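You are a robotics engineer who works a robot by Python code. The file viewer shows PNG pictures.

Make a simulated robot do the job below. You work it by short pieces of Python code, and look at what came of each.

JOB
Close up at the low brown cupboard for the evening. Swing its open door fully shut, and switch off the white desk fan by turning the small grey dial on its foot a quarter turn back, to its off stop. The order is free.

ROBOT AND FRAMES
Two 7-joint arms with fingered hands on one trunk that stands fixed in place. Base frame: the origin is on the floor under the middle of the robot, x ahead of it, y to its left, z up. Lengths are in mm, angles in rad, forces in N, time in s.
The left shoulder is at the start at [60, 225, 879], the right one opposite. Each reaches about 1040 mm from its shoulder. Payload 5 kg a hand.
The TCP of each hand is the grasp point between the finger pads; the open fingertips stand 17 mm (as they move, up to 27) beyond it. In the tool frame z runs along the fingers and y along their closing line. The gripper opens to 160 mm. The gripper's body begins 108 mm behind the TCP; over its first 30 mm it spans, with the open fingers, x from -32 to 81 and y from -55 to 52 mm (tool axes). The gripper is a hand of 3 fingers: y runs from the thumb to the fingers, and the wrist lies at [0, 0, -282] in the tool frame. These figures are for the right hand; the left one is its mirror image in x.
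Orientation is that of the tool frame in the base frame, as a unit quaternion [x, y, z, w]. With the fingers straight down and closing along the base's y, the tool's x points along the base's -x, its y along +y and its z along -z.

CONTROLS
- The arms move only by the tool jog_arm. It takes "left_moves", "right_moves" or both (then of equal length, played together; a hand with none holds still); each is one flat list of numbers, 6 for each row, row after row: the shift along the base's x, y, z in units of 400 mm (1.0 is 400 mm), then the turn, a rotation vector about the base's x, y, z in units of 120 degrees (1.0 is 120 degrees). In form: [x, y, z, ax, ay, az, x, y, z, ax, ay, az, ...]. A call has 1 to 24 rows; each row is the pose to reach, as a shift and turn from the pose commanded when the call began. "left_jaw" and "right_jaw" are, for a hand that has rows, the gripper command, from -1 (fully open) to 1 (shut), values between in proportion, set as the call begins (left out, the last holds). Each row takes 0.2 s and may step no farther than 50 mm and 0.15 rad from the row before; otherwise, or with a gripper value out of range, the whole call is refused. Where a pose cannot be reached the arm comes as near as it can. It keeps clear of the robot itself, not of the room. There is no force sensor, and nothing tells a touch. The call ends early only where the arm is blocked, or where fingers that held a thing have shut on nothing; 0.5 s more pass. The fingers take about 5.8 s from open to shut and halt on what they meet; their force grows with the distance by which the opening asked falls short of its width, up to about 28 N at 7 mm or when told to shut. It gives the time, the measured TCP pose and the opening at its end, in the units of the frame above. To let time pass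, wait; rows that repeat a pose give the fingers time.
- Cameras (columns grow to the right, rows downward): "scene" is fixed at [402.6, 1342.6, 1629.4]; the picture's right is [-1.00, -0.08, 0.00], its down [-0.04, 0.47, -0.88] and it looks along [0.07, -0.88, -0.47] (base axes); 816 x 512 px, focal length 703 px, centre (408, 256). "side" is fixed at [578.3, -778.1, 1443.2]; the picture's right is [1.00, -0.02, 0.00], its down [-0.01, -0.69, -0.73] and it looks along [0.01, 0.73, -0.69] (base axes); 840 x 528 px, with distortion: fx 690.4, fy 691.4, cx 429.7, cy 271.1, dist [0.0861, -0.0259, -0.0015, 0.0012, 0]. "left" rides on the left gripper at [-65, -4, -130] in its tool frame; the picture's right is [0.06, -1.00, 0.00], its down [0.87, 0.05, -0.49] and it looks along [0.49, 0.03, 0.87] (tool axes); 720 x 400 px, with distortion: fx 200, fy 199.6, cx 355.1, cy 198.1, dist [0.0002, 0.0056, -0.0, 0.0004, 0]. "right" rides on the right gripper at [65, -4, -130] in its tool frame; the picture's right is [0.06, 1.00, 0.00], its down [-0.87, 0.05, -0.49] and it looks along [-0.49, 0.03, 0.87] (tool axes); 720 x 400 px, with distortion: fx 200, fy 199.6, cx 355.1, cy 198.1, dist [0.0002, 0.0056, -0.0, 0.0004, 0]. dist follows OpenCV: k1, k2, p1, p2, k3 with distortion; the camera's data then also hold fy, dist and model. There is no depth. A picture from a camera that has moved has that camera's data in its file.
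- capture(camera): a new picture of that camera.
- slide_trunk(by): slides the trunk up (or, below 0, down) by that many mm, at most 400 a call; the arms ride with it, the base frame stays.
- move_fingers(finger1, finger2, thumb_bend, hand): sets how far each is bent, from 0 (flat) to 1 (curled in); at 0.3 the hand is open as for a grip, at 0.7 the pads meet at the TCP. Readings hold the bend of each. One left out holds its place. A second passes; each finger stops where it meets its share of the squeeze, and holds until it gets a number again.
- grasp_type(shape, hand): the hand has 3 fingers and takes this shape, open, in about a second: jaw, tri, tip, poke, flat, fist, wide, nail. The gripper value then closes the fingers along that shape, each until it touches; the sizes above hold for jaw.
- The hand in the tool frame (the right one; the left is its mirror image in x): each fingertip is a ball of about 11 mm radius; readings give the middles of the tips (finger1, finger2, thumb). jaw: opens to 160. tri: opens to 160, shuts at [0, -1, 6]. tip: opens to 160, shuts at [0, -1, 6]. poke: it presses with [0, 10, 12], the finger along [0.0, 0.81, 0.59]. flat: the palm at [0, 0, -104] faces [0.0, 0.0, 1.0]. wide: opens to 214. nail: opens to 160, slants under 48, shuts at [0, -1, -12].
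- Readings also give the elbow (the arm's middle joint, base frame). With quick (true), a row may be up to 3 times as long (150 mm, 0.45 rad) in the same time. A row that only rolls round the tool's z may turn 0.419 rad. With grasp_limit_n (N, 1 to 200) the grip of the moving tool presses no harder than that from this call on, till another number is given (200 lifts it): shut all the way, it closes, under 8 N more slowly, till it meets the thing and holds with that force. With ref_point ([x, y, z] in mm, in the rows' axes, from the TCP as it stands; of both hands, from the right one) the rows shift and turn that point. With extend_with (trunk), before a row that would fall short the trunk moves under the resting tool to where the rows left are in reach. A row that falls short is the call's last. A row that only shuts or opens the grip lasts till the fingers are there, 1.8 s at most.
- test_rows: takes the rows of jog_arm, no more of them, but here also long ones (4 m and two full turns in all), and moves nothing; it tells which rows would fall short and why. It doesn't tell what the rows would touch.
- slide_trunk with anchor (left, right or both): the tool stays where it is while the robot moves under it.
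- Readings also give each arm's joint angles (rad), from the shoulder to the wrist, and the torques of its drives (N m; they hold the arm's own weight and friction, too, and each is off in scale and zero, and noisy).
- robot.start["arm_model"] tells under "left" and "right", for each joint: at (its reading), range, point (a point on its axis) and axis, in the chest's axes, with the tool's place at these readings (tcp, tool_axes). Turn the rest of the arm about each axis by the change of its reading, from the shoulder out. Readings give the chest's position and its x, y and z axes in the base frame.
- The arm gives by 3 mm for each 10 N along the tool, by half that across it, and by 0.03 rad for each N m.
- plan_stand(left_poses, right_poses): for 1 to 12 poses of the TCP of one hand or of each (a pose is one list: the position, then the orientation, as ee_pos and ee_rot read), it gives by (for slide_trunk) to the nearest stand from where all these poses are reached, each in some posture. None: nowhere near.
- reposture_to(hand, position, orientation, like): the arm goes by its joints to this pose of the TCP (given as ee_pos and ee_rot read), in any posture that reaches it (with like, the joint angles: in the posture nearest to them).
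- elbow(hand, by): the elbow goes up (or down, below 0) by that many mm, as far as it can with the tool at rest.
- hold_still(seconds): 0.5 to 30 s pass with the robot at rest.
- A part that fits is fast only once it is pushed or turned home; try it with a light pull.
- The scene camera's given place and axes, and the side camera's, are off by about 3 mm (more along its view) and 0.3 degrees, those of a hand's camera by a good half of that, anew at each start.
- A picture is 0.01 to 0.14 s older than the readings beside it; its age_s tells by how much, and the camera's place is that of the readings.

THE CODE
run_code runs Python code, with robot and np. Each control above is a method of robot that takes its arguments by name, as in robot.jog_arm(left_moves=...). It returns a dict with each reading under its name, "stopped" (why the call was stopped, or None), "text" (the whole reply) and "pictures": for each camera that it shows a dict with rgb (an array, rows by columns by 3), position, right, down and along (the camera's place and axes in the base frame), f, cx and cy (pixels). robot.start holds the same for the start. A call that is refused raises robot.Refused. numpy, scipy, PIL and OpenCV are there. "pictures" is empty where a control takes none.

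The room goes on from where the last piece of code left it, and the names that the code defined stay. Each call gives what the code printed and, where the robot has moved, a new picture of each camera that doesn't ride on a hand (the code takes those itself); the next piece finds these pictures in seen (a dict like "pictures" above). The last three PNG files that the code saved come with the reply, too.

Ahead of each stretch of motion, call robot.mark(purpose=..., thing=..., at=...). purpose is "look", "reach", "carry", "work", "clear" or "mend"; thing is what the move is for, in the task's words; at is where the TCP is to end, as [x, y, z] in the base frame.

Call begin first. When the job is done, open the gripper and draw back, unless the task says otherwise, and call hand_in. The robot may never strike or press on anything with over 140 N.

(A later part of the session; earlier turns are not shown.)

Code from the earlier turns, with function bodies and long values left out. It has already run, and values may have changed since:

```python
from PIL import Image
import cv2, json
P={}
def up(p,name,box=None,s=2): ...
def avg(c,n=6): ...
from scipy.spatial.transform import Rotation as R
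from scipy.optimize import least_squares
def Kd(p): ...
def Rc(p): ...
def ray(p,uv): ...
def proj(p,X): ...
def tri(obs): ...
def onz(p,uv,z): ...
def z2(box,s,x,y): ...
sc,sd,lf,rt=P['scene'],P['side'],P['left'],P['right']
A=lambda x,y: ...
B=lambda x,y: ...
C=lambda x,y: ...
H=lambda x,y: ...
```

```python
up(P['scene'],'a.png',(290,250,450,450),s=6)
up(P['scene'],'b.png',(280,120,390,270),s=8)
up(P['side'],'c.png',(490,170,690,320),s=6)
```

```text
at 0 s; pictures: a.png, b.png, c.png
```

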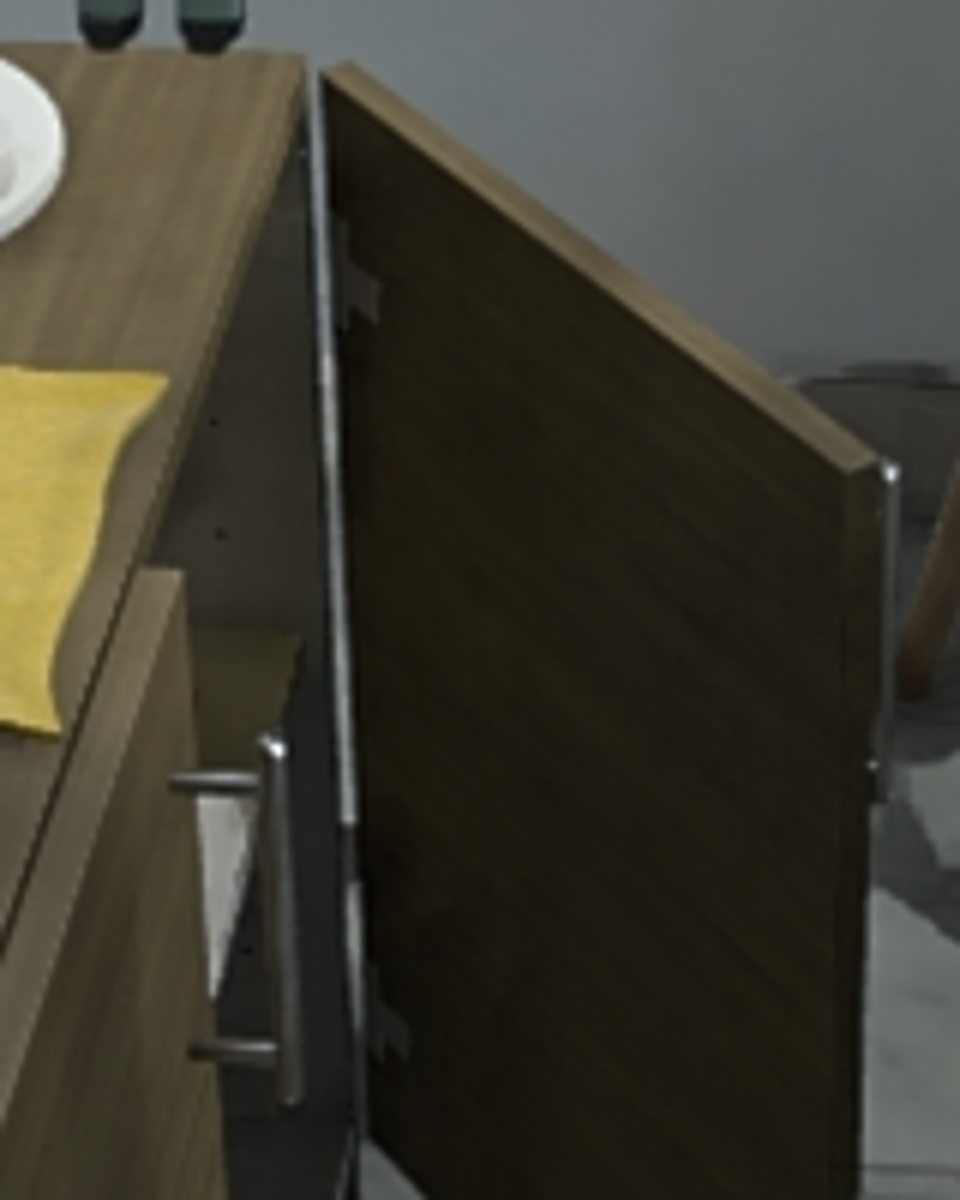

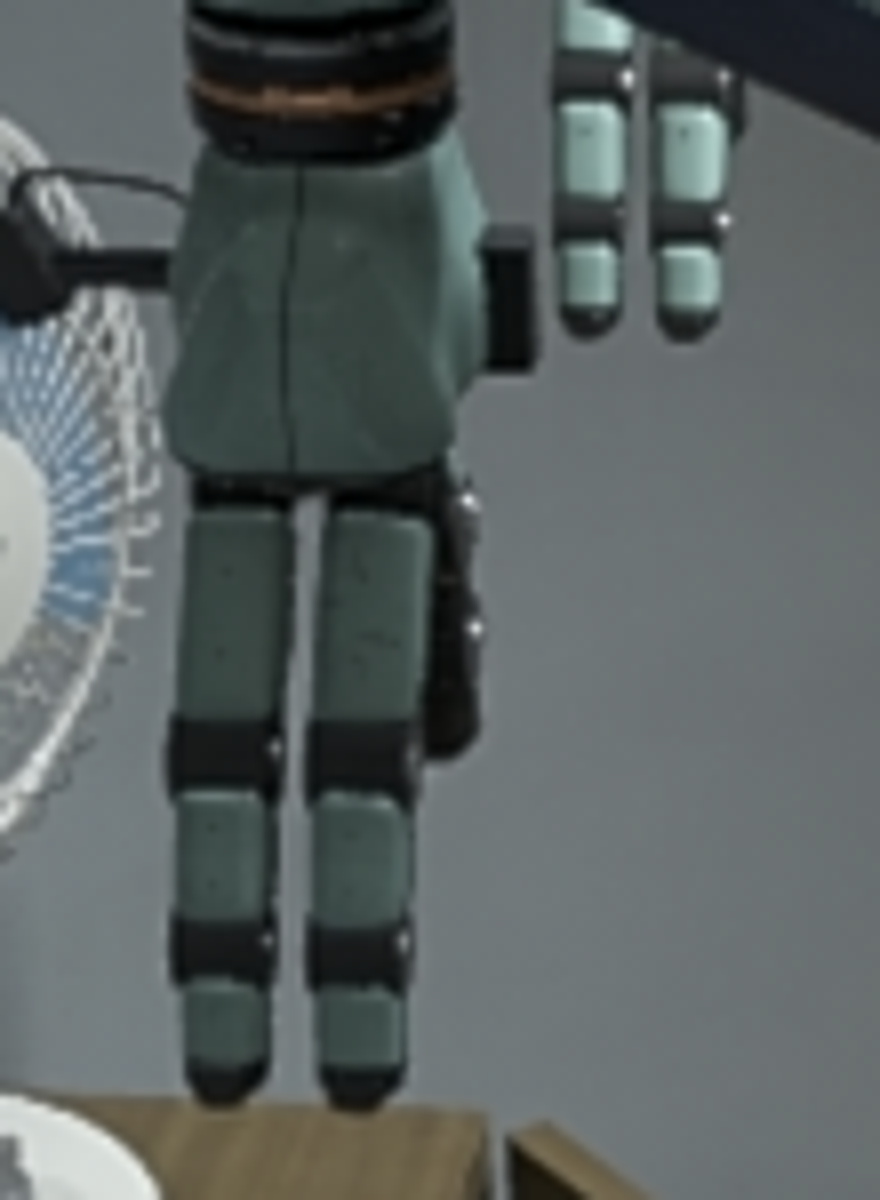

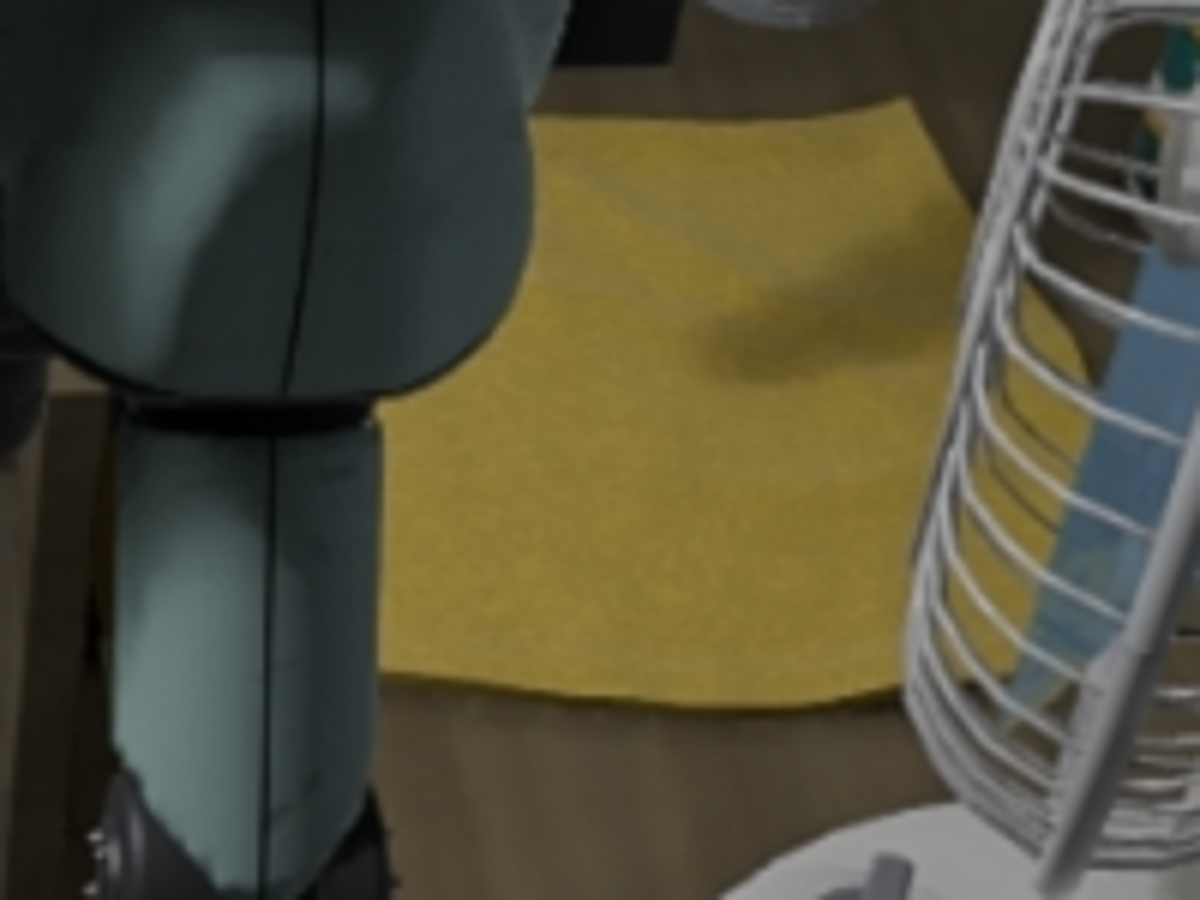

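```python
S1=lambda x,y:z2((290,250),6,x,y); S2=lambda x,y:z2((280,120),8,x,y); S3=lambda x,y:z2((190,110),5,x,y)
D1=lambda x,y:z2((300,200),4,x,y); D2=lambda x,y:z2((560,20),3,x,y); D3=lambda x,y:z2((490,170),6,x,y)
L1=lambda x,y:z2((180,0),3.5,x,y); R1=lambda x,y:z2((340,0),4,x,y); R2=lambda x,y:z2((360,170),6,x,y)
pts={
'door_free_out':dict(scene=S1(876,461),side=D1(136,317),left=L1(870,693)),
'door_free_in':dict(scene=S1(846,473),side=D1(170,295),left=L1(861,680),right=R1(984,32)),
'door_h_out':dict(scene=S1(349,62),side=D1(905,1024),left=L1(1478,264),right=R1(151,577)),
'door_h_in':dict(scene=S1(322,72),side=D1(941,993),left=L1(1466,242),right=R1(168,603)),
'top_corner':dict(scene=S1(305,55),side=D1(974,1026),left=L1(1508,220),right=R1(143,611)),
'ldoor_out':dict(scene=S1(183,570),side=D1(793,143),left=L1(756,324),right=R1(848,620)),
'ldoor_in':dict(scene=S1(138,568),left=L1(755,292),right=R1(836,649)),
'handle_top':dict(scene=S1(889,467),side=D1(126,513),left=L1(925,663),right=R1(748,12)),
'lhandle_top':dict(scene=S1(271,741),side=D1(680,155),left=L1(675,393),right=R1(898,537)),
'cloth1':dict(scene=S1(62,735),left=L1(566,294),right=R1(1033,672)),
'cloth2':dict(scene=S1(169,376),left=L1(973,251)),
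'cloth3':dict(scene=H(405,730),side=D3(906,97)),
'ridge+':dict(scene=A(385,335),side=B(527,215),right=C(520,520)),
'ridge-':dict(scene=A(497,275),side=B(478,385),right=C(385,465)),
'mark2':dict(scene=A(613,405),side=B(283,570),right=C(333,273)),
'mark1':dict(side=B(537,648),right=C(222,402)),
'green':dict(scene=H(1069,898),side=(200.5,502),left=L1(824,697)),
'red':dict(side=(231,381),left=L1(645,708)),
'ldoor_h_out':dict(scene=H(556,950),left=L1(92,370)),
}
del pts['cloth3']
st=robot.start
def tipw(st,h,i): return np.array(st[h+'_ee_pos'])+R.from_quat(st[h+'_ee_rot']).apply(st[h+'_fingertips'][i])
for h in ['left','right']:
  for i in range(3):
    X=tipw(st,h,i); u=proj(sc,X)[0]; print(h,i,X.round(1),((u+.5-[280,120])*8).round(), ((proj(sd,X)[0]+.5-[300,200])*4).round(), ((proj(P[h],X)[0]+.5)*2).round())
known=[('scene',tipw(st,'left',0),S2(228,1066)),('scene',tipw(st,'left',1),S2(361,1071)),('scene',tipw(st,'right',1),S2(589,309)),('scene',tipw(st,'right',0),S2(688,312))]
cams=['scene','side','left','right']
def adj(p,d):
    q=dict(p); M=Rc(p); M2=(R.from_rotvec(d[3:]).as_matrix()@M)
    q['right'],q['down'],q['along']=M2; q['position']=np.array(p['position'])+M.T@d[:3]; return q
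names=list(pts)
X0=np.array([tri([(P[c],uv) for c,uv in pts[n].items()])[0] for n in names])
def res(x):
    Q={c:adj(P[c],x[6*i:6*i+6]) for i,c in enumerate(cams)}
    X=x[24:].reshape(-1,3); r=[]
    for n,Xi in zip(names,X):
        for c,uv in pts[n].items(): r+=list((proj(Q[c],Xi)[0]-uv)/0.5)
    for c,Xi,uv in known: r+=list((proj(Q[c],Xi)[0]-uv)/0.8)
    for i,c in enumerate(cams):
        k=1 if i<2 else .6
        r+=list(x[6*i:6*i+3]/(k*np.array([2.5,2.5,4])))+list(x[6*i+3:6*i+6]/(k*0.0045))
    return np.array(r)
s=least_squares(res,np.r_[np.zeros(24),X0.ravel()],loss='soft_l1',x_scale=np.r_[np.tile([1,1,1,.002,.002,.002],4),np.ones(X0.size)])
DC={c:s.x[6*i:6*i+6] for i,c in enumerate(cams)}
np.set_printoptions(suppress=True,precision=4,linewidth=160)
print(DC)
Q={c:adj(P[c],DC[c]) for c in cams}
XP=dict(zip(names,s.x[24:].reshape(-1,3)))
for n in names: print(n,XP[n].round(1),{c:(proj(Q[c],XP[n])[0]-uv).round(1).tolist() for c,uv in pts[n].items()})
for c,Xi,uv in known: print(proj(Q[c],Xi)[0]-uv)
```

```text
left 0 [ 667.6  246.2 1047.9] [ 252. 1028.] [ 713. -868.] [455. 352.]
left 1 [ 637.1  244.9 1047.7] [ 388. 1032.] [ 629. -865.] [487. 421.]
left 2 [ 651.5   62.1 1048.6] [464. 691.] [ 701. -638.] [956. 365.]
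right 0 [ 637.  -293.7 1028.2] [710. 283.] [735. 147.] [964. 344.]
right 1 [ 667.3 -293.6 1028.8] [613. 279.] [866. 143.] [936. 416.]
right 2 [ 652.  -475.9 1029.7] [738.  91.] [894. 791.] [459. 356.]
{'scene': array([ 0.453 , -5.3171,  0.2726, -0.0018, -0.0037, -0.0022]), 'side': array([0.361 , 0.2513, 1.8017, 0.0013, 0.0027, 0.004 ]), 'left': array([ 0.2878,  1.5408,  1.8338,  0.0007, -0.0008, -0.0027]), 'right': array([-0.4754,  1.2098, -3.0069,  0.0008,  0.0003, -0.0001])}
door_free_out [445.7 -29.  718.3] {'scene': [0.2, -0.1], 'side': [-0.0, -0.0], 'left': [-0.1, -0.4]}
door_free_in [458.  -18.9 719.5] {'scene': [-0.3, -0.4], 'side': [0.2, 0.2], 'left': [-0.7, -0.4], 'right': [-0.0, -0.5]}
door_h_out [ 699.4 -332.7  719.1] {'scene': [0.1, 0.1], 'side': [0.1, -0.0], 'left': [-0.0, 0.4], 'right': [-0.1, 0.3]}
door_h_in [ 711.4 -321.6  718.1] {'scene': [-0.3, 0.5], 'side': [-0.0, -0.1], 'left': [0.2, -0.1], 'right': [-0.2, -0.8]}
top_corner [ 719.2 -334.7  721. ] {'scene': [0.4, 0.1], 'side': [0.1, 0.0], 'left': [-0.0, 0.2], 'right': [0.1, 0.6]}
ldoor_out [700.2  66.1 719.4] {'scene': [-0.0, 0.0], 'side': [-0.5, 0.2], 'left': [0.1, -0.3], 'right': [0.2, 0.3]}
ldoor_in [716.3  67.4 720.2] {'scene': [0.2, 0.1], 'left': [0.1, -0.2], 'right': [0.1, -0.1]}
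handle_top [443.  -88.5 674.7] {'scene': [-0.1, 0.3], 'side': [-0.1, 0.1], 'left': [0.3, 0.3], 'right': [0.1, 0.2]}
lhandle_top [660.4 110.7 676.1] {'scene': [0.5, 0.2], 'side': [0.3, -0.2], 'left': [0.2, 0.1], 'right': [-0.1, 0.1]}
cloth1 [721.5 176.5 727.3] {'scene': [-0.1, -0.4], 'left': [-0.6, 0.2], 'right': [-0.3, -0.1]}
cloth2 [727.3 -48.7 730.2] {'scene': [-0.1, 0.0], 'left': [0.0, 0.1]}
ridge+ [ 857.1 -167.   786. ] {'scene': [0.3, 0.1], 'side': [0.0, 0.2], 'right': [0.2, 0.7]}
ridge- [ 846.7 -190.2  785.2] {'scene': [-0.3, -0.1], 'side': [-0.0, -0.0], 'right': [-0.1, -0.2]}
mark2 [ 830.3 -193.8  759.9] {'scene': [-0.0, 0.0], 'side': [-0.0, -0.1], 'right': [-0.2, -0.0]}
mark1 [ 854.9 -204.3  759.1] {'side': [0.0, -0.0], 'right': [-0.0, -0.0]}
green [ 172.5 -135.3  260.3] {'scene': [-0.0, -0.0], 'side': [0.0, 0.0], 'left': [-0.1, 0.1]}
red [173.1 135.7 261.6] {'side': [-0.1, -0.0], 'left': [0.0, -0.2]}
ldoor_h_out [699.8 461.  723.4] {'scene': [-0.3, -0.0], 'left': [0.1, 0.3]}
[ 0.1155 -0.2542]
[ 0.5106 -0.4804]
[ 0.0069 -0.2908]
[-0.1953 -0.1173]
at 0 s; pictures: none, as the robot has not moved
```

```python
def circ(c,n,r,N=360):
    n=np.array(n,float);n/=np.linalg.norm(n)
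    a=np.cross(n,[0,0,1.]) if abs(n[2])<.9 else np.cross(n,[1.,0,0]); a/=np.linalg.norm(a); b=np.cross(n,a)
    t=np.linspace(0,2*np.pi,N+1)[:,None]; return np.array(c)+r*(np.cos(t)*a+np.sin(t)*b)
def dpoly(U,uv):
    a=U[:-1];d=U[1:]-a;t=np.clip(((uv-a)*d).sum(1)/((d*d).sum(1)+1e-12),0,1)
    return np.min(np.linalg.norm(a+t[:,None]*d-uv,axis=1))
def nv(az,el): return np.array([np.cos(az)*np.cos(el),np.sin(az)*np.cos(el),np.sin(el)])
rim={'scene':[S3(*p) for p in [(385,104),(300,138),(230,210),(185,305),(167,410),(180,520),(225,610),(305,648),(400,620),(480,530),(515,455),(450,128)]],
'side':[D2(*p) for p in [(558,150),(525,275),(490,390),(447,530),(400,665),(318,888)]],
'right':[R2(*p) for p in [(275,500),(255,600),(275,720),(330,860),(400,1000)]]}
ring={'scene':[S3(*p) for p in [(420,223),(350,275),(310,360),(303,450),(330,540),(395,574),(460,540)]],'right':[R2(*p) for p in [(570,493),(520,520),(515,590),(550,690)]],'side':[D2(392,272)]}
hub={'scene':[S3(*p) for p in [(438,317),(375,400),(420,482),(482,385),(392,345),(465,450)]],'side':[D2(335,397)]}
def r2(x):
    c=x[:3];n=nv(x[3],x[4]);r=[]
    for D,off,rad in [(rim,0,x[5]),(ring,x[6],x[7]),(hub,x[8],x[9])]:
        X=circ(c+off*n,n,rad)
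        for cam,l in D.items():
            U=proj(Q[cam],X); r+=[dpoly(U,np.array(uv)) for uv in l]
    return r
s2=least_squares(r2,[880,-195,990,2.6,0.1,140,45,85,50,40],x_scale=[1,1,1,.01,.01,1,1,1,1,1])
print(s2.x,np.degrees(s2.x[3:5]),np.round(s2.fun,1))
FC=s2.x[:3];FN=nv(*s2.x[3:5])
# knob and pod
ktop={'side':[B(*p) for p in [(350,375),(385,432),(440,463),(560,475),(615,400),(590,335),(400,283),(358,325)]],'scene':[A(*p) for p in [(410,402),(470,408),(520,392),(540,360)]]}
kbot={'side':[B(*p) for p in [(310,450),(345,515),(410,555),(490,570),(570,548)]],'scene':[A(*p) for p in [(355,440),(385,475),(450,490),(520,472),(552,430)]],'right':[C(*p) for p in [(305,385),(350,335),(415,312),(480,335)]]}
ptop={'side':[B(*p) for p in [(118,420),(160,545),(270,650),(420,708),(560,712),(700,672),(790,500),(750,400),(380,232)]],'scene':[A(*p) for p in [(232,470),(300,535),(430,560),(570,540),(660,490)]],'right':[C(*p) for p in [(175,400),(230,290),(330,215),(450,182)]]}
def r3(x):
    r=[]
    for D,z,rad in [(ktop,x[2],x[3]),(kbot,x[4],x[5]),(ptop,x[6],x[7])]:
        X=circ([x[0],x[1],z],[0,0,1],rad)
        for cam,l in D.items():
            U=proj(Q[cam],X); r+=[dpoly(U,np.array(uv)) for uv in l]
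    return r
s3=least_squares(r3,[852,-178,775,16,760,17,759,35]); print(s3.x,np.round(s3.fun,1))
KC=s3.x[:2]
for nm,uv in [('2',B(283,570)),('1',B(537,648)),('0',B(708,540))]:
    X=onz(Q['side'],uv,s3.x[6]); d=X[:2]-KC; print(nm,X,np.degrees(np.arctan2(d[1],d[0])),np.hypot(*d))
for uv in [B(492,207),B(562,220),B(445,385),B(515,400)]: print(onz(Q['side'],uv,786))
def overlay(p,box,s,curves,name,dots=()):
    im=Image.fromarray(p['rgb']).crop(box); im=np.array(im.resize((int(im.width*s),int(im.height*s)),Image.BICUBIC))
    for X in curves:
        U=(proj(p,X)+.5-box[:2])*s
        cv2.polylines(im,[U.round().astype(np.int32)],False,(255,0,0),1,cv2.LINE_AA)
    for X in dots:
        U=(proj(p,X)[0]+.5-box[:2])*s; cv2.circle(im,tuple(int(v) for v in U),3,(0,255,0),-1)
    Image.fromarray(im).save(name)
x=s2.x;y=s3.x
cv=[circ(FC,FN,x[5]),circ(FC+x[6]*FN,FN,x[7]),circ(FC+x[8]*FN,FN,x[9])]
kv=[circ([*KC,y[2]],[0,0,1],y[3]),circ([*KC,y[4]],[0,0,1],y[5]),circ([*KC,y[6]],[0,0,1],y[7])]
overlay(Q['scene'],(190,110,350,320),5,cv+kv,'a.png');overlay(Q['side'],(560,20,840,470),3,cv+kv,'b.png');overlay(Q['side'],(595,295,675,370),12,kv,'c.png')
```

```text
[ 875.5568 -189.5875  989.0103    2.7093    0.0068  130.5121   37.5761   83.221    42.8325   40.0158] [155.2341   0.3905] [1.2 0.4 0.2 0.1 0.2 0.7 0.2 0.5 0.2 0.9 1.5 1.1 0.4 0.5 0.1 0.8 0.5 1.6 0.1 0.4 0.4 1.  0.6 0.4 0.2 0.2 0.2 0.5 0.7 0.1 0.1 1.  0.4 0.4 0.1 0.1 0.2 0.3 0.1
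 0.4 0.3 0.1]
[ 851.7472 -179.0073  773.99     14.0961  760.7978   15.5825  759.2874   35.1174] [0.3 0.1 0.  0.6 0.1 0.1 0.3 0.5 0.5 0.  0.1 0.  0.2 0.1 0.2 0.2 0.2 0.2 0.3 0.  0.1 0.3 0.5 0.3 0.1 0.1 0.1 0.1 0.4 0.1 0.5 0.3 0.1 0.3 0.2 0.  0.3 0.  0.3
 0.4 0.9 0.5 0.1 1. ]
2 [ 830.5 -193.5  759.3] -145.7021247410422 25.719346809154683
1 [ 854.8 -204.5  759.3] -83.17134957792427 25.674866939574958
0 [ 876.5 -189.6  759.3] -23.168098275717853 26.924056972963875
[ 853.7 -165.5  786. ]
[ 860.7 -167.5  786. ]
[ 842.9 -191.   786. ]
[ 849.7 -193.2  786. ]
at 0 s; pictures: a.png, b.png, c.png
```

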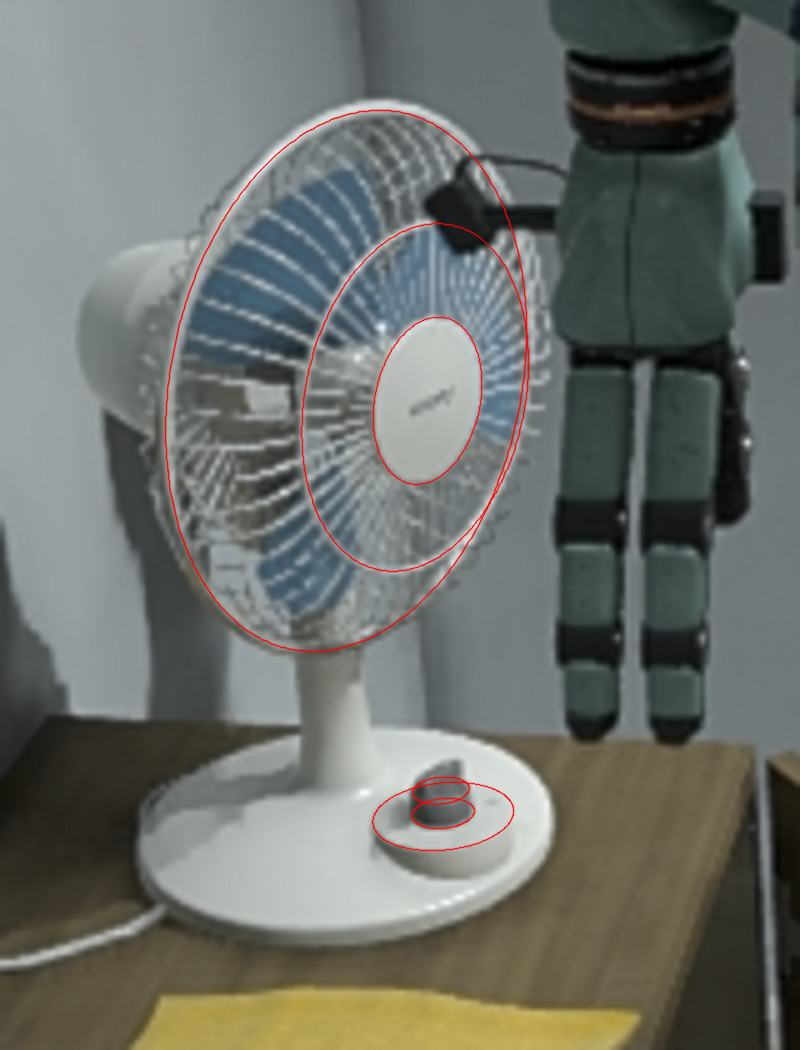

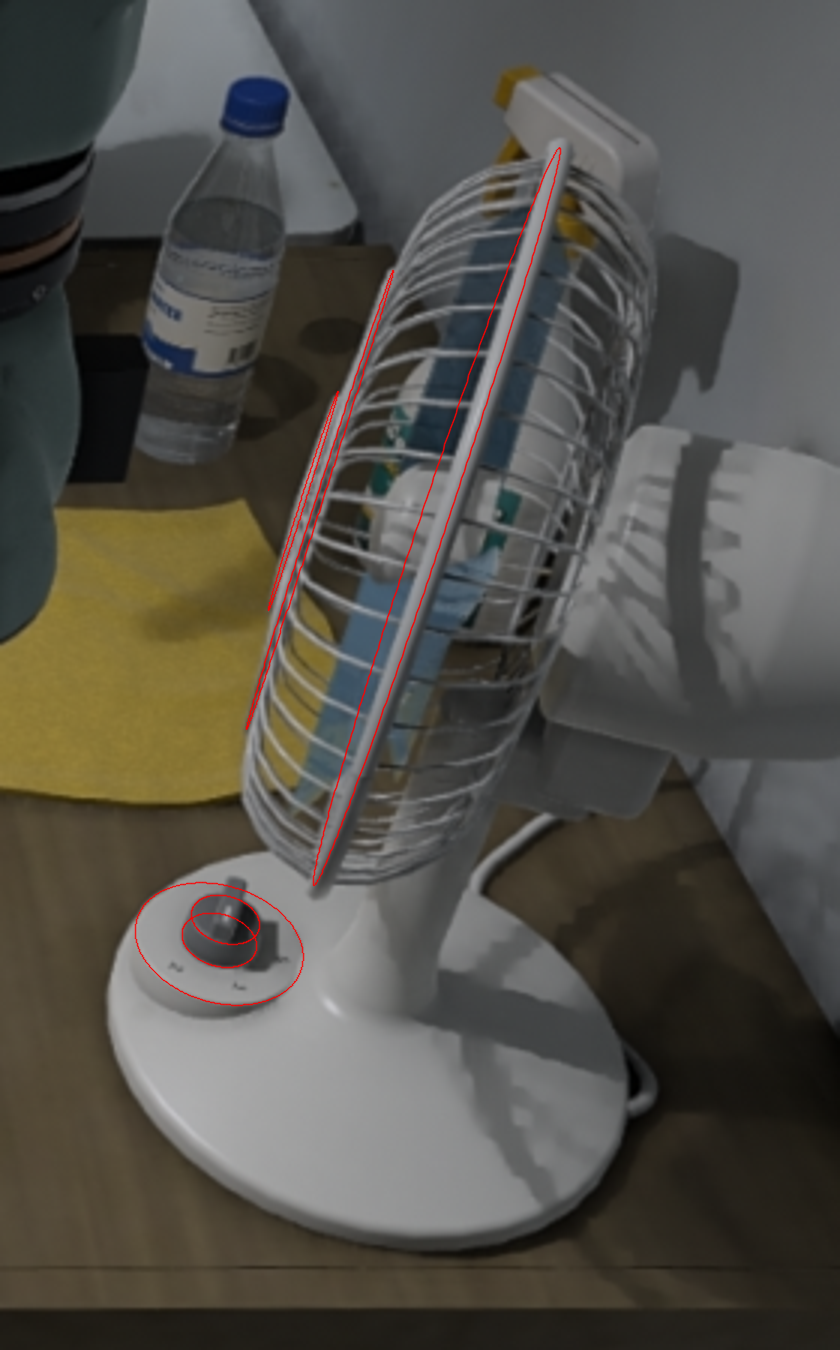

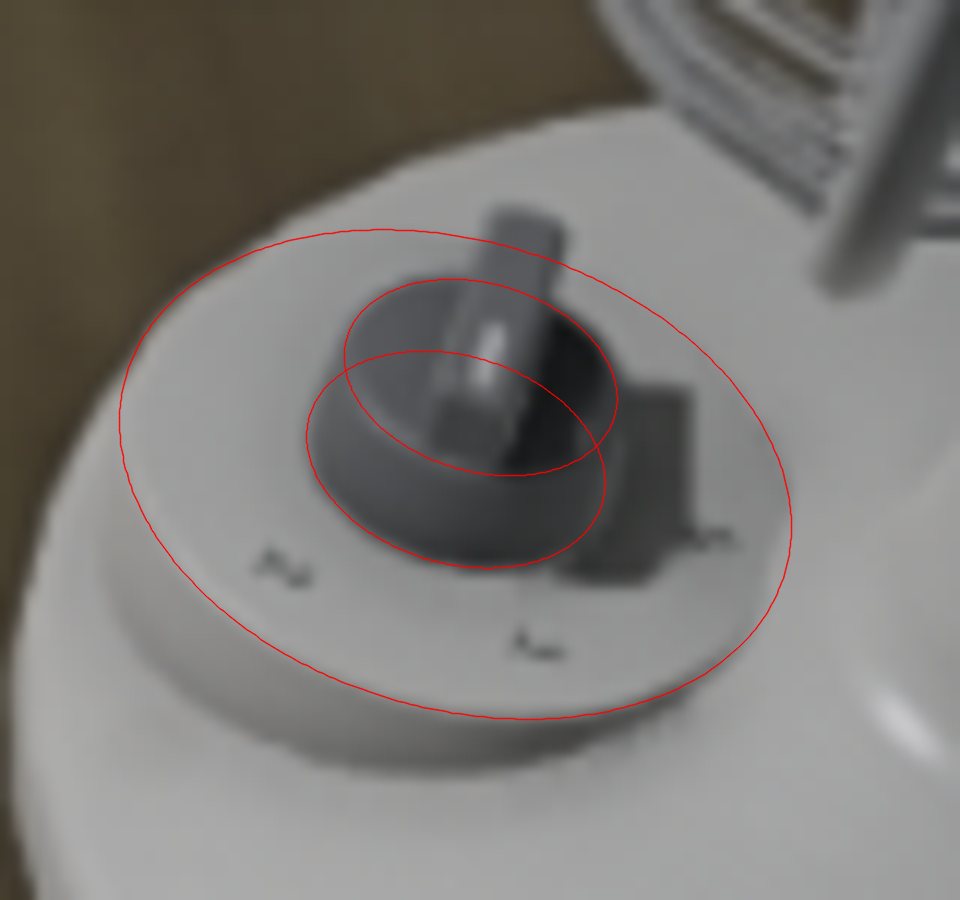

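```python
def onplane(p,uv,X0,n):
    o,v=ray(p,uv); n=np.array(n,float); return o+v*((np.array(X0)-o)@n)/(v@n)
T=np.array(st['right_ee_pos']);Rr=R.from_quat(st['right_ee_rot'])
for nm,uv in dict(cam1=(403,150),cam2=(420,182),cam3=(441,170),cable=(425,129),box1=(607,135),box2=(603,181),b1=(585,170),b2=(480,170),f1=(493,85),f2=(590,85),w=(610,20)).items():
    print(nm,Rr.inv().apply(onplane(Q['side'],uv,T,[0,1,0])-T).round())
T=np.array(st['left_ee_pos']);Rl=R.from_quat(st['left_ee_rot'])
for nm,uv in dict(cam1=S3(423,205),cam2=S3(462,255),cam3=S3(495,235),cable=S3(465,158),box1=S2(535,232),box2=S2(538,372),b1=S2(165,420),b2=S2(485,330),f1=S2(187,80),f2=S2(457,80),w1=H(575,150),w2=H(640,95)).items():
    print(nm,Rl.inv().apply(onplane(Q['scene'],uv,T,[0,1,0])-T).round())
# finger joints (right hand, hand camera: discs on the +x side of the finger)
T=np.array(st['right_ee_pos'])
for nm,uv,xx in [('f pip',H(1075,410),27),('f dip',H(1005,345),26),('t pip',H(400,410),13),('t dip',H(428,355),12)]:
    print(nm,Rr.inv().apply(onplane(Q['right'],uv,T+Rr.apply([xx,0,0]),[1,0,0])-T).round())
# column
print('col',tri([(Q['scene'],S3(336,740)),(Q['side'],D2(405,915))]), tri([(Q['scene'],S3(340,785)),(Q['side'],D2(378,975)),(Q['right'],R2(355,385))]))
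for z in [770,790,810]:
  for d in [55,60,65]:
    c=np.r_[KC-d*FN[:2],z]; print(z,d,((proj(Q['scene'],c)[0]+.5-[190,110])*5).round(),((proj(Q['side'],c)[0]+.5-[560,20])*3).round())
print('bottle',tri([(Q['scene'],H(349,598)),(Q['side'],(646,51))]))
print('glass base',onz(Q['scene'],H(497,820),722), 'glass top',tri([(Q['scene'],H(490,752)),(Q['left'],L1(212,115))]))
```

```text
cam1 [  85.    0. -146.]
cam2 [  74.    0. -120.]
cam3 [  60.    0. -130.]
cable [  70.    0. -162.]
box1 [ -49.    0. -156.]
box2 [ -53.    0. -119.]
b1 [ -40.    0. -128.]
b2 [  33.    0. -129.]
f1 [  28.    0. -193.]
f2 [ -32.    0. -192.]
w [ -37.    0. -232.]
cam1 [ -86.    0. -151.]
cam2 [ -73.    0. -132.]
cam3 [ -60.    0. -140.]
cable [ -69.    0. -169.]
box1 [  46.   -0. -158.]
box2 [  45.   -0. -125.]
b1 [ -41.    0. -111.]
b2 [  33.   -0. -135.]
f1 [ -30.    0. -191.]
f2 [  30.   -0. -193.]
w1 [ -51.    0. -288.]
w2 [   8.   -0. -335.]
f pip [ 27.  70. -63.]
f dip [ 26.  82. -25.]
t pip [ 13. -72. -55.]
t dip [ 12. -85. -23.]
col (array([ 912.7, -196.7,  793. ]), [4.9, 4.9]) (array([ 912. , -202.9,  762.2]), [1.4, 1.7, 1.4])
770 55 [356. 771.] [356. 965.]
770 60 [348. 769.] [368. 969.]
770 65 [341. 767.] [381. 973.]
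790 55 [352. 737.] [368. 934.]
790 60 [344. 735.] [380. 937.]
790 65 [337. 732.] [393. 941.]
810 55 [348. 702.] [380. 901.]
810 60 [340. 700.] [393. 905.]
810 65 [333. 697.] [406. 909.]
bottle (array([930.8, 245.7, 938.4]), [0.6, 0.6])
glass base [798.4 296.3 722. ] glass top (array([792.3, 308.4, 814.7]), [0.7, 0.7])
at 0 s; pictures: none, as the robot has not moved
```

```python
def finger(ytip,sgn,x):
    # rough chain for a given tip y
    best=None
    for u in np.linspace(-.2,1.3,151):
        a=np.radians(np.array([27,20,15])*(1-u)+np.array([-3,-20,-35])*u)
        p=[np.array([45.,-108])]
        for L,ai in zip([54,38,31],a): p.append(p[-1]+L*np.array([np.sin(ai),np.cos(ai)]))
        e=abs(p[-1][0]-ytip)
        if best is None or e<best[0]: best=(e,p)
    p=best[1];S=[]
    for i,(ra,rb) in enumerate([(15,15),(15,13),(13,11)]):
        for t in np.linspace(0,1,5):
            q=p[i]*(1-t)+p[i+1]*t; S.append([x,sgn*q[0],q[1],ra*(1-t)+rb*t])
    return S
def handS(ytip,side='right'):
    S=finger(ytip,1,15)+finger(ytip,1,-15)+finger(ytip,-1,0)
    for z,hy,hx in [(-118,42,22),(-140,38,24),(-160,25,20)]:
        for xx in (-hx,0,hx):
            for yy in np.linspace(-hy,hy,5): S.append([xx,yy,z,16])
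    for z in (-180,-200,-220): S.append([0,0,z,35])
    S+= [[0,0,-250,50],[0,0,-282,60]]
    for yy in(-15,10): S+=[[72,yy,-136,20],[68,yy,-160,8]]
    for yy in(-20,20): S+=[[-45,yy,-124,8],[-45,yy,-152,8]]
    S=np.array(S,float)
    if side=='left': S[:,0]*=-1
    return S
prof=np.array([[44,0],[44,42],[40,84],[34,108],[22,124],[5,135],[-5,135],[-25,124],[-40,95],[-45,55],[-140,50],[-140,0]],float)
from matplotlib.path import Path
```

```text
Traceback (most recent call last):
  File "code9", line 29, in <module>
    from matplotlib.path import Path
ModuleNotFoundError: No module named 'matplotlib'
at 0 s; pictures: none, as the robot has not moved
```

```python
def sd_cage(X):
    d=X-FC;a=d@FN;r=np.linalg.norm(d-np.outer(a,FN),axis=1)
    pf=np.r_[prof,prof[::-1]*[1,-1]].astype(np.float32)
    return np.array([-cv2.pointPolygonTest(pf,(float(u),float(v)),True) for u,v in zip(a,r)])
COL=KC-65*FN[:2]
def sd_cyl(X,c,r,z0,z1):
    dr=np.linalg.norm(X[:,:2]-c,axis=1)-r; dz=np.maximum(z0-X[:,2],X[:,2]-z1)
    return np.minimum(np.maximum(dr,dz),0)+np.hypot(np.maximum(dr,0),np.maximum(dz,0))
def sd_box(X,lo,hi):
    q=np.maximum(np.array(lo)-X,X-np.array(hi)); return np.linalg.norm(np.maximum(q,0),axis=1)+np.minimum(q.max(1),0)
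def clear(S,T,Rm):
    X=T+Rm.apply(S[:,:3]);r=S[:,3]
    return dict(cage=(sd_cage(X)-r).min().round(),col=(sd_cyl(X,COL,19,740,900)-r).min().round(),pod=(sd_cyl(X,KC,35,740,759.5)-r).min().round(1),cup=(sd_box(X,[700,-335,0],[1100,465,720])-r).min().round())
def e(a): a=np.radians(a); return np.array([np.cos(a),np.sin(a),0])
UP=np.array([0,0,1.])
def pinch_pose(az,beta,z=773,half=25,camdown=True,ztip=11):
    # right hand; lower finger + thumb line is level and passes through the dial's axis
    xl=15 if camdown else -15
    f=np.array([xl,half,ztip]);t=np.array([0,-half,ztip]);M=(f+t)/2;u=(f-t)/np.linalg.norm(f-t)
    zw=-(e(az)*np.sin(np.radians(beta))+UP*np.cos(np.radians(beta)))
    uw=e(az-90) if camdown else e(az+90)
    Mt=np.c_[np.cross(u,[0,0,1]),u,[0,0,1]];Mw=np.c_[np.cross(uw,zw),uw,zw]
    Rm=R.from_matrix(Mw@Mt.T); return np.r_[KC,z]-Rm.apply(M),Rm
AM=st['arm_model']
def fk(side,q,chest=np.array([0,0,879.])):
    m=AM[side];Rt=np.eye(3);t=np.zeros(3);pts=[]
    for i in range(7):
        p=np.array(m['point'][i]);a=np.array(m['axis'][i]);a=a/np.linalg.norm(a)
        pts.append(Rt@p+t)
        Ri=R.from_rotvec(a*(q[i]-m['at'][i])).as_matrix()
        t=Rt@(p-Ri@p)+t;Rt=Rt@Ri
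    return Rt@np.array(m['tcp'])+t+chest,R.from_matrix(Rt@np.array(m['tool_axes']).T),np.array(pts)+chest
def ik(side,T,Rm,q0,chest=np.array([0,0,879.])):
    lo,hi=np.array(AM[side]['range']).T
    def f(q):
        p,r,_=fk(side,q,chest); return np.r_[p-T,300*(r*Rm.inv()).as_rotvec(),2*(q-q0)]
    s=least_squares(f,np.clip(q0,lo+.02,hi-.02),bounds=(lo+.01,hi-.01)); return s.x,np.linalg.norm(s.fun[:6])
S25=handS(25)
for beta in [40,45,50,55,60,65]:
    print(beta,[(az,*[float(v) for v in clear(S25,*pinch_pose(az,beta)).values()]) for az in (105,115,125,155,200,210,220)])
for beta in [50,55,60,65]:
    print(beta,[(az,round(np.linalg.norm((lambda T,Rm:T+Rm.apply([0,0,-282]))(*pinch_pose(az,beta))-[60,-225,879]))) for az in (105,110,115,120,125)])
```

```text
40 [(105, -15.0, 6.0, 2.6, 42.0), (115, -6.0, 7.0, 2.6, 42.0), (125, -0.0, 7.0, 2.6, 42.0), (155, 15.0, 16.0, 2.6, 42.0), (200, -4.0, 20.0, 2.6, 42.0), (210, -15.0, 16.0, 2.6, 42.0), (220, -24.0, 13.0, 2.6, 42.0)]
45 [(105, -4.0, 8.0, 2.5, 42.0), (115, 2.0, 8.0, 2.5, 42.0), (125, 8.0, 9.0, 2.5, 42.0), (155, 21.0, 18.0, 2.5, 42.0), (200, 6.0, 20.0, 2.5, 42.0), (210, -4.0, 16.0, 2.5, 42.0), (220, -14.0, 13.0, 2.5, 42.0)]
50 [(105, 4.0, 10.0, 2.5, 42.0), (115, 10.0, 10.0, 2.5, 42.0), (125, 14.0, 11.0, 2.5, 42.0), (155, 27.0, 20.0, 2.5, 42.0), (200, 17.0, 20.0, 2.5, 42.0), (210, 8.0, 16.0, 2.5, 42.0), (220, -3.0, 13.0, 2.5, 42.0)]
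55 [(105, 11.0, 11.0, 2.5, 42.0), (115, 16.0, 11.0, 2.5, 42.0), (125, 20.0, 12.0, 2.5, 42.0), (155, 32.0, 22.0, 2.5, 42.0), (200, 29.0, 20.0, 2.5, 42.0), (210, 19.0, 16.0, 2.5, 42.0), (220, 8.0, 13.0, 2.5, 42.0)]
60 [(105, 16.0, 12.0, 2.5, 42.0), (115, 22.0, 13.0, 2.5, 42.0), (125, 26.0, 14.0, 2.5, 42.0), (155, 37.0, 24.0, 2.5, 42.0), (200, 41.0, 20.0, 2.5, 42.0), (210, 30.0, 16.0, 2.5, 42.0), (220, 20.0, 13.0, 2.5, 42.0)]
65 [(105, 22.0, 14.0, 2.5, 35.0), (115, 27.0, 15.0, 2.5, 35.0), (125, 31.0, 17.0, 2.5, 35.0), (155, 40.0, 26.0, 2.5, 35.0), (200, 48.0, 20.0, 2.5, 35.0), (210, 41.0, 16.0, 2.5, 35.0), (220, 32.0, 13.0, 2.5, 35.0)]
50 [(105, 782), (110, 763), (115, 744), (120, 725), (125, 706)]
55 [(105, 781), (110, 761), (115, 740), (120, 720), (125, 700)]
60 [(105, 781), (110, 759), (115, 738), (120, 716), (125, 695)]
65 [(105, 782), (110, 759), (115, 736), (120, 713), (125, 691)]
at 0 s; pictures: none, as the robot has not moved
```

```python
from scipy.spatial.transform import Slerp
CMD={h:(np.array(st[h+'_ee_pos'],float),R.from_quat(st[h+'_ee_rot'])) for h in ['left','right']}
def rows(h,poses):
    T0,R0=CMD[h];o=[]
    for T,Rm in poses: o+=list((np.array(T)-T0)/400)+list((Rm*R0.inv()).as_rotvec()/np.radians(120))
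    return [float(v) for v in o]
def lin(a,b,n):
    sl=Slerp([0,1],R.concatenate([a[1],b[1]])); return [(a[0]+(b[0]-a[0])*t,sl(t)) for t in np.linspace(0,1,n+1)[1:]]
def back(p,d): return (p[0]+p[1].apply([0,0,-d]),p[1])
G0=pinch_pose(120,60,775.5)
path=[back(G0,60),G0]+[pinch_pose(a,60,775.5) for a in range(130,216,10)]
r=robot.test_rows(right_moves=rows('right',path)); print(r['text'])
q=np.array(st['right_joint angles'])
for T,Rm in lin(CMD['right'],path[0],10)+path[1:]:
    q,err=ik('right',T,Rm,q); q,err=ik('right',T,Rm,q);p=fk('right',q)[2]
    print(T.round(),q.round(2),round(err,1),p[3].round(),p[5].round(),clear(S25,T,Rm)['cage'])
```

```text
right hand would fall short: row 1, 2 (row 1: the arm would meet the other arm; short by 61.0 mm and 0.279 rad; another posture of the arm reaches the last pose; with extend_with the robot looks for a place from which the rows are in reach)
right fingertips at the last pose, as now bent (base frame): [[813.0, -99.0, 793.0], [830.0, -99.0, 818.0], [884.0, -264.0, 761.0]]
[ 669. -358. 1013.] [-0.15  0.55 -0.21  0.83 -0.96  2.03 -2.21] 0.0 [ 302. -309. 1191.] [ 640. -346. 1293.] 110.0
[ 686. -333.  991.] [-0.21  0.49 -0.19  1.04 -0.9   1.72 -1.82] 0.0 [ 280. -303. 1208.] [ 631. -304. 1266.] 84.0
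[ 703. -308.  970.] [-0.28  0.47 -0.19  1.2  -0.91  1.5  -1.48] 0.0 [ 271. -292. 1217.] [ 624. -259. 1236.] 61.0
[ 720. -282.  948.] [-0.36  0.49 -0.22  1.31 -0.98  1.33 -1.14] 0.0 [ 272. -275. 1219.] [ 621. -212. 1202.] 44.0
[ 736. -257.  926.] [-0.44  0.54 -0.26  1.37 -1.07  1.23 -0.82] 0.0 [ 281. -249. 1216.] [ 622. -163. 1166.] 31.0
[ 753. -231.  904.] [-0.52  0.63 -0.32  1.4  -1.17  1.18 -0.52] 0.0 [ 296. -214. 1206.] [ 628. -114. 1127.] 22.0
[ 770. -206.  883.] [-0.6   0.74 -0.38  1.37 -1.25  1.18 -0.26] 0.0 [ 315. -172. 1188.] [ 638.  -64. 1087.] 16.0
[ 787. -181.  861.] [-0.65  0.88 -0.44  1.29 -1.31  1.23 -0.06] 0.0 [ 335. -126. 1157.] [ 653.  -14. 1045.] 14.0
[ 804. -155.  839.] [-0.68  1.05 -0.49  1.14 -1.33  1.33  0.07] 0.0 [ 356.  -82. 1112.] [ 674.   34. 1002.] 20.0
[ 821. -130.  817.] [-0.67  1.24 -0.54  0.91 -1.34  1.48  0.1 ] 0.0 [ 379.  -45. 1048.] [699.  81. 958.] 32.0
[ 847. -175.  787.] [-0.58  1.27 -0.53  0.88 -1.35  1.4   0.14] 0.0 [ 400.  -67. 1029.] [725.  36. 928.] 22.0
[ 846. -176.  787.] [-0.61  1.14 -0.5   1.16 -1.43  1.14  0.32] 0.0 [ 380.  -81. 1078.] [689.  11. 928.] 26.0
[ 846. -177.  787.] [-0.63  1.04 -0.5   1.37 -1.56  0.92  0.47] 0.0 [ 365.  -99. 1112.] [659. -20. 928.] 30.0
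[ 846. -178.  787.] [-0.62  0.95 -0.51  1.52 -1.76  0.73  0.65] 0.0 [ 353. -121. 1136.] [634. -56. 928.] 33.0
[ 845. -179.  787.] [-0.56  0.87 -0.47  1.64 -2.07  0.6   0.85] 0.0 [ 348. -155. 1153.] [616. -96. 928.] 36.0
[ 846. -180.  787.] [-0.42  0.78 -0.34  1.71 -2.41  0.54  1.  ] 0.0 [ 347. -207. 1162.] [ 605. -138.  928.] 38.0
[ 846. -181.  787.] [-0.23  0.72 -0.17  1.75 -2.72  0.47  1.08] 0.0 [ 346. -264. 1161.] [ 602. -181.  928.] 40.0
[ 846. -182.  787.] [ 0.1   0.69  0.18  1.74 -2.85  0.39  0.93] 0.0 [ 345. -342. 1139.] [ 606. -225.  928.] 42.0
[ 847. -183.  787.] [ 0.36  0.73  0.46  1.69 -2.85  0.22  0.74] 0.0 [ 342. -401. 1108.] [ 618. -267.  928.] 40.0
[ 848. -184.  787.] [ 0.49  0.79  0.59  1.59 -2.85 -0.03  0.67] 0.0 [ 341. -432. 1081.] [ 636. -306.  928.] 29.0
at 0 s; pictures: scene, side
```

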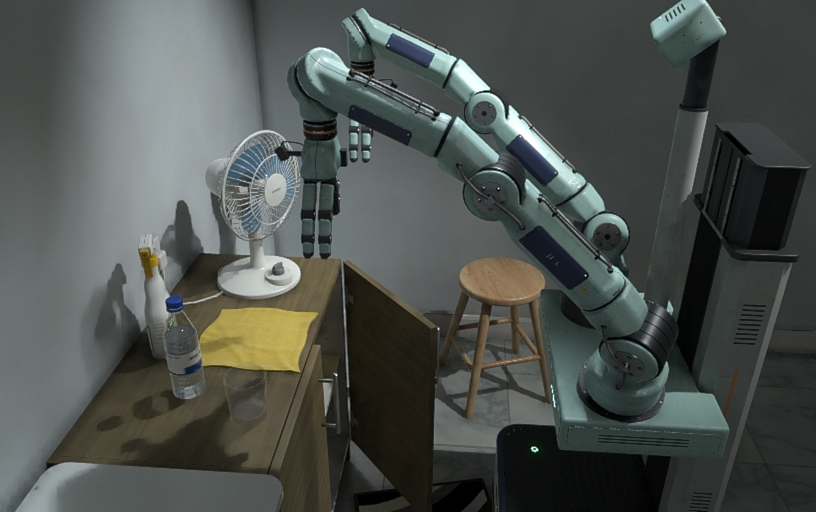

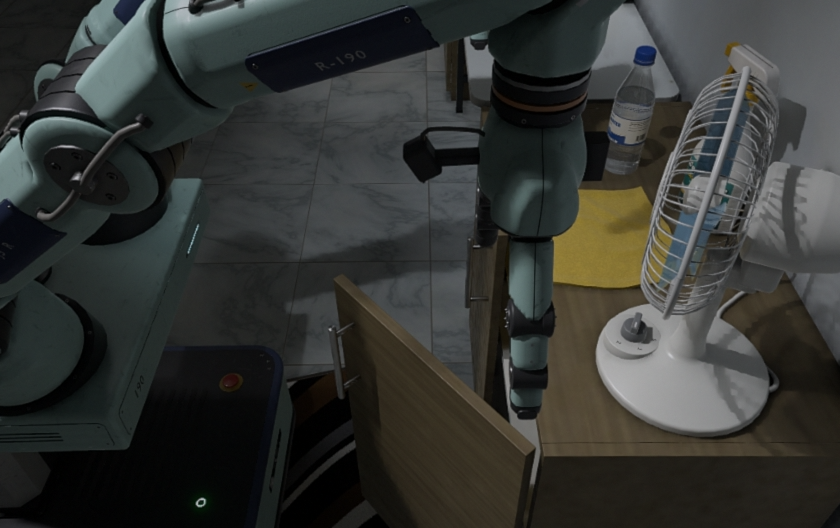

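```python
def tilt_pose(az,beta):
    # az: direction from TCP to wrist; closing line level, camera below
    zw=-(e(az)*np.sin(np.radians(beta))+UP*np.cos(np.radians(beta)));yw=e(az-90)
    return R.from_matrix(np.c_[np.cross(yw,zw),yw,zw])
HG=np.array([700.,-333.,0])
def door_pt(th,r,z,off):
    t=np.radians(th);d=np.array([-np.sin(t),np.cos(t),0]);n=np.array([-np.cos(t),-np.sin(t),0])
    return HG+r*d+off*n+z*UP
for h in [80,120,160,200]:
    r=robot.test_rows(right_moves=rows('right',[(T-h*UP,Rm) for T,Rm in path])); print(h,r['text'].split('\n')[0])
for h in [120,200]:
  ch=np.array([0,0,879.+h])
  q=np.array([-.1,0,0,2.2,0,-.7,-1.5])
  print('h',h)
  Rd=tilt_pose(180,40)
  pp=[(door_pt(40,270,680,45),Rd)]+[(door_pt(t,270,680,18),Rd) for t in (30,20,10,0)]
  pp+=lin((np.array([660,-70,800.]),Rd),path[0],4)+path[1:]
  for T,Rm in pp:
    q,err=ik('right',T,Rm,q,ch); q,err=ik('right',T,Rm,q,ch);p=fk('right',q,ch)[2]
    print(T.round(),q.round(2),round(err,1),p[3].round(),p[5].round())
```

```text
80 every row is in reach
120 every row is in reach
160 every row is in reach
200 every row is in reach
h 120
[ 492. -155.  680.] [-0.24  0.89 -0.11  2.56  0.7  -1.15 -1.51] 14.3 [ 387. -229. 1236.] [ 327. -149.  895.]
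[ 549. -108.  680.] [-0.32  0.91 -0.09  2.41  0.78 -1.02 -1.6 ] 0.0 [ 384. -201. 1239.] [ 368. -108.  896.]
[591. -85. 680.] [-0.36  0.93 -0.1   2.27  0.82 -0.9  -1.71] 0.0 [ 385. -186. 1236.] [410. -85. 896.]
[635. -70. 680.] [-0.38  0.96 -0.12  2.13  0.85 -0.77 -1.82] 0.0 [ 388. -175. 1229.] [454. -70. 896.]
[682. -63. 680.] [-0.39  1.   -0.16  1.98  0.88 -0.64 -1.93] 0.0 [ 393. -165. 1219.] [501. -63. 896.]
[700. -85. 804.] [-0.56  0.83 -0.22  1.96  1.45 -0.75 -2.13] 0.0 [ 335. -154. 1285.] [ 505.  -28. 1000.]
[ 740. -100.  809.] [-0.61  0.97 -0.26  1.74  1.76 -0.94 -2.04] 0.0 [ 354. -110. 1251.] [551.  15. 983.]
[ 781. -115.  813.] [-0.6   1.13 -0.28  1.42  2.08 -1.17 -1.99] 0.0 [ 380.  -79. 1198.] [617.  53. 969.]
[ 821. -130.  817.] [-0.52  1.35 -0.28  0.93  2.39 -1.5  -1.94] 0.0 [ 412.  -63. 1111.] [699.  81. 958.]
[ 847. -175.  787.] [-0.44  1.4  -0.29  0.87  2.33 -1.42 -1.99] 0.0 [ 429.  -85. 1083.] [725.  36. 928.]
[ 846. -176.  787.] [-0.46  1.28 -0.3   1.15  2.09 -1.19 -1.96] 0.0 [ 419.  -97. 1132.] [689.  11. 928.]
[ 846. -177.  787.] [-0.46  1.18 -0.32  1.36  1.81 -1.   -1.89] 0.0 [ 410. -113. 1165.] [659. -20. 928.]
[ 846. -178.  787.] [-0.43  1.11 -0.31  1.52  1.49 -0.88 -1.79] 0.0 [ 406. -137. 1188.] [634. -56. 928.]
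[ 845. -179.  787.] [-0.35  1.03 -0.26  1.63  1.15 -0.81 -1.69] 0.0 [ 405. -175. 1203.] [616. -96. 928.]
[ 846. -180.  787.] [-0.23  0.97 -0.18  1.7   0.82 -0.76 -1.62] 0.0 [ 405. -222. 1209.] [ 605. -138.  928.]
[ 846. -181.  787.] [-0.09  0.92 -0.08  1.74  0.5  -0.69 -1.6 ] 0.0 [ 402. -272. 1208.] [ 602. -181.  928.]
[ 846. -182.  787.] [ 0.08  0.9   0.04  1.73  0.16 -0.58 -1.59] 0.0 [ 397. -323. 1198.] [ 606. -225.  928.]
[ 847. -183.  787.] [ 0.27  0.9   0.23  1.68 -0.2  -0.42 -1.59] 0.0 [ 389. -378. 1176.] [ 618. -267.  928.]
[ 848. -184.  787.] [ 0.53  0.99  0.55  1.59 -0.54 -0.16 -1.72] 0.0 [ 375. -443. 1126.] [ 636. -306.  928.]
h 200
[ 492. -155.  680.] [-0.16  1.14 -0.13  2.49  0.66 -1.4  -1.34] 0.0 [ 437. -219. 1222.] [ 311. -155.  896.]
[ 549. -108.  680.] [-0.25  1.13 -0.09  2.31  0.72 -1.17 -1.49] 0.0 [ 429. -188. 1237.] [ 368. -108.  896.]
[591. -85. 680.] [-0.28  1.14 -0.09  2.19  0.75 -1.03 -1.59] 0.0 [ 427. -174. 1240.] [410. -85. 896.]
[635. -70. 680.] [-0.3   1.15 -0.11  2.05  0.76 -0.88 -1.69] 0.0 [ 426. -165. 1237.] [454. -70. 896.]
[682. -63. 680.] [-0.32  1.17 -0.14  1.9   0.78 -0.74 -1.8 ] 0.0 [ 428. -158. 1231.] [501. -63. 896.]
[700. -85. 804.] [-0.5   0.99 -0.2   1.94  1.26 -0.8  -1.88] 0.0 [ 376. -134. 1313.] [ 505.  -28. 1000.]
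[ 740. -100.  809.] [-0.54  1.11 -0.23  1.71  1.63 -0.96 -1.86] 0.0 [ 387.  -97. 1278.] [551.  15. 983.]
[ 781. -115.  813.] [-0.52  1.26 -0.23  1.38  1.98 -1.18 -1.86] 0.0 [ 406.  -76. 1224.] [617.  53. 969.]
[ 821. -130.  817.] [-0.45  1.49 -0.19  0.86  2.29 -1.51 -1.86] 0.0 [ 427.  -66. 1133.] [699.  81. 958.]
[ 847. -175.  787.] [-0.36  1.55 -0.21  0.76  2.24 -1.44 -1.93] 0.0 [ 440.  -89. 1099.] [725.  36. 928.]
[ 846. -176.  787.] [-0.38  1.41 -0.24  1.07  1.99 -1.21 -1.86] 0.0 [ 437. -100. 1152.] [689.  11. 928.]
[ 846. -177.  787.] [-0.39  1.32 -0.26  1.29  1.72 -1.04 -1.77] 0.0 [ 433. -114. 1186.] [659. -20. 928.]
[ 846. -178.  787.] [-0.36  1.25 -0.26  1.45  1.4  -0.93 -1.66] 0.0 [ 432. -137. 1209.] [634. -56. 928.]
[ 845. -179.  787.] [-0.28  1.18 -0.22  1.57  1.06 -0.89 -1.55] 0.0 [ 433. -172. 1223.] [616. -96. 928.]
[ 846. -180.  787.] [-0.17  1.13 -0.17  1.64  0.74 -0.86 -1.49] 0.0 [ 434. -216. 1230.] [ 605. -138.  928.]
[ 846. -181.  787.] [-0.05  1.08 -0.1   1.68  0.42 -0.8  -1.46] 0.0 [ 432. -262. 1230.] [ 602. -181.  928.]
[ 846. -182.  787.] [ 0.08  1.05 -0.02  1.67  0.08 -0.7  -1.43] 0.0 [ 427. -309. 1224.] [ 606. -225.  928.]
[ 847. -183.  787.] [ 0.23  1.05  0.09  1.61 -0.31 -0.56 -1.38] 0.0 [ 419. -356. 1209.] [ 618. -267.  928.]
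[ 848. -184.  787.] [ 0.4   1.08  0.28  1.52 -0.85 -0.38 -1.21] 0.0 [ 406. -405. 1180.] [ 636. -306.  928.]
at 0 s; pictures: scene, side
```

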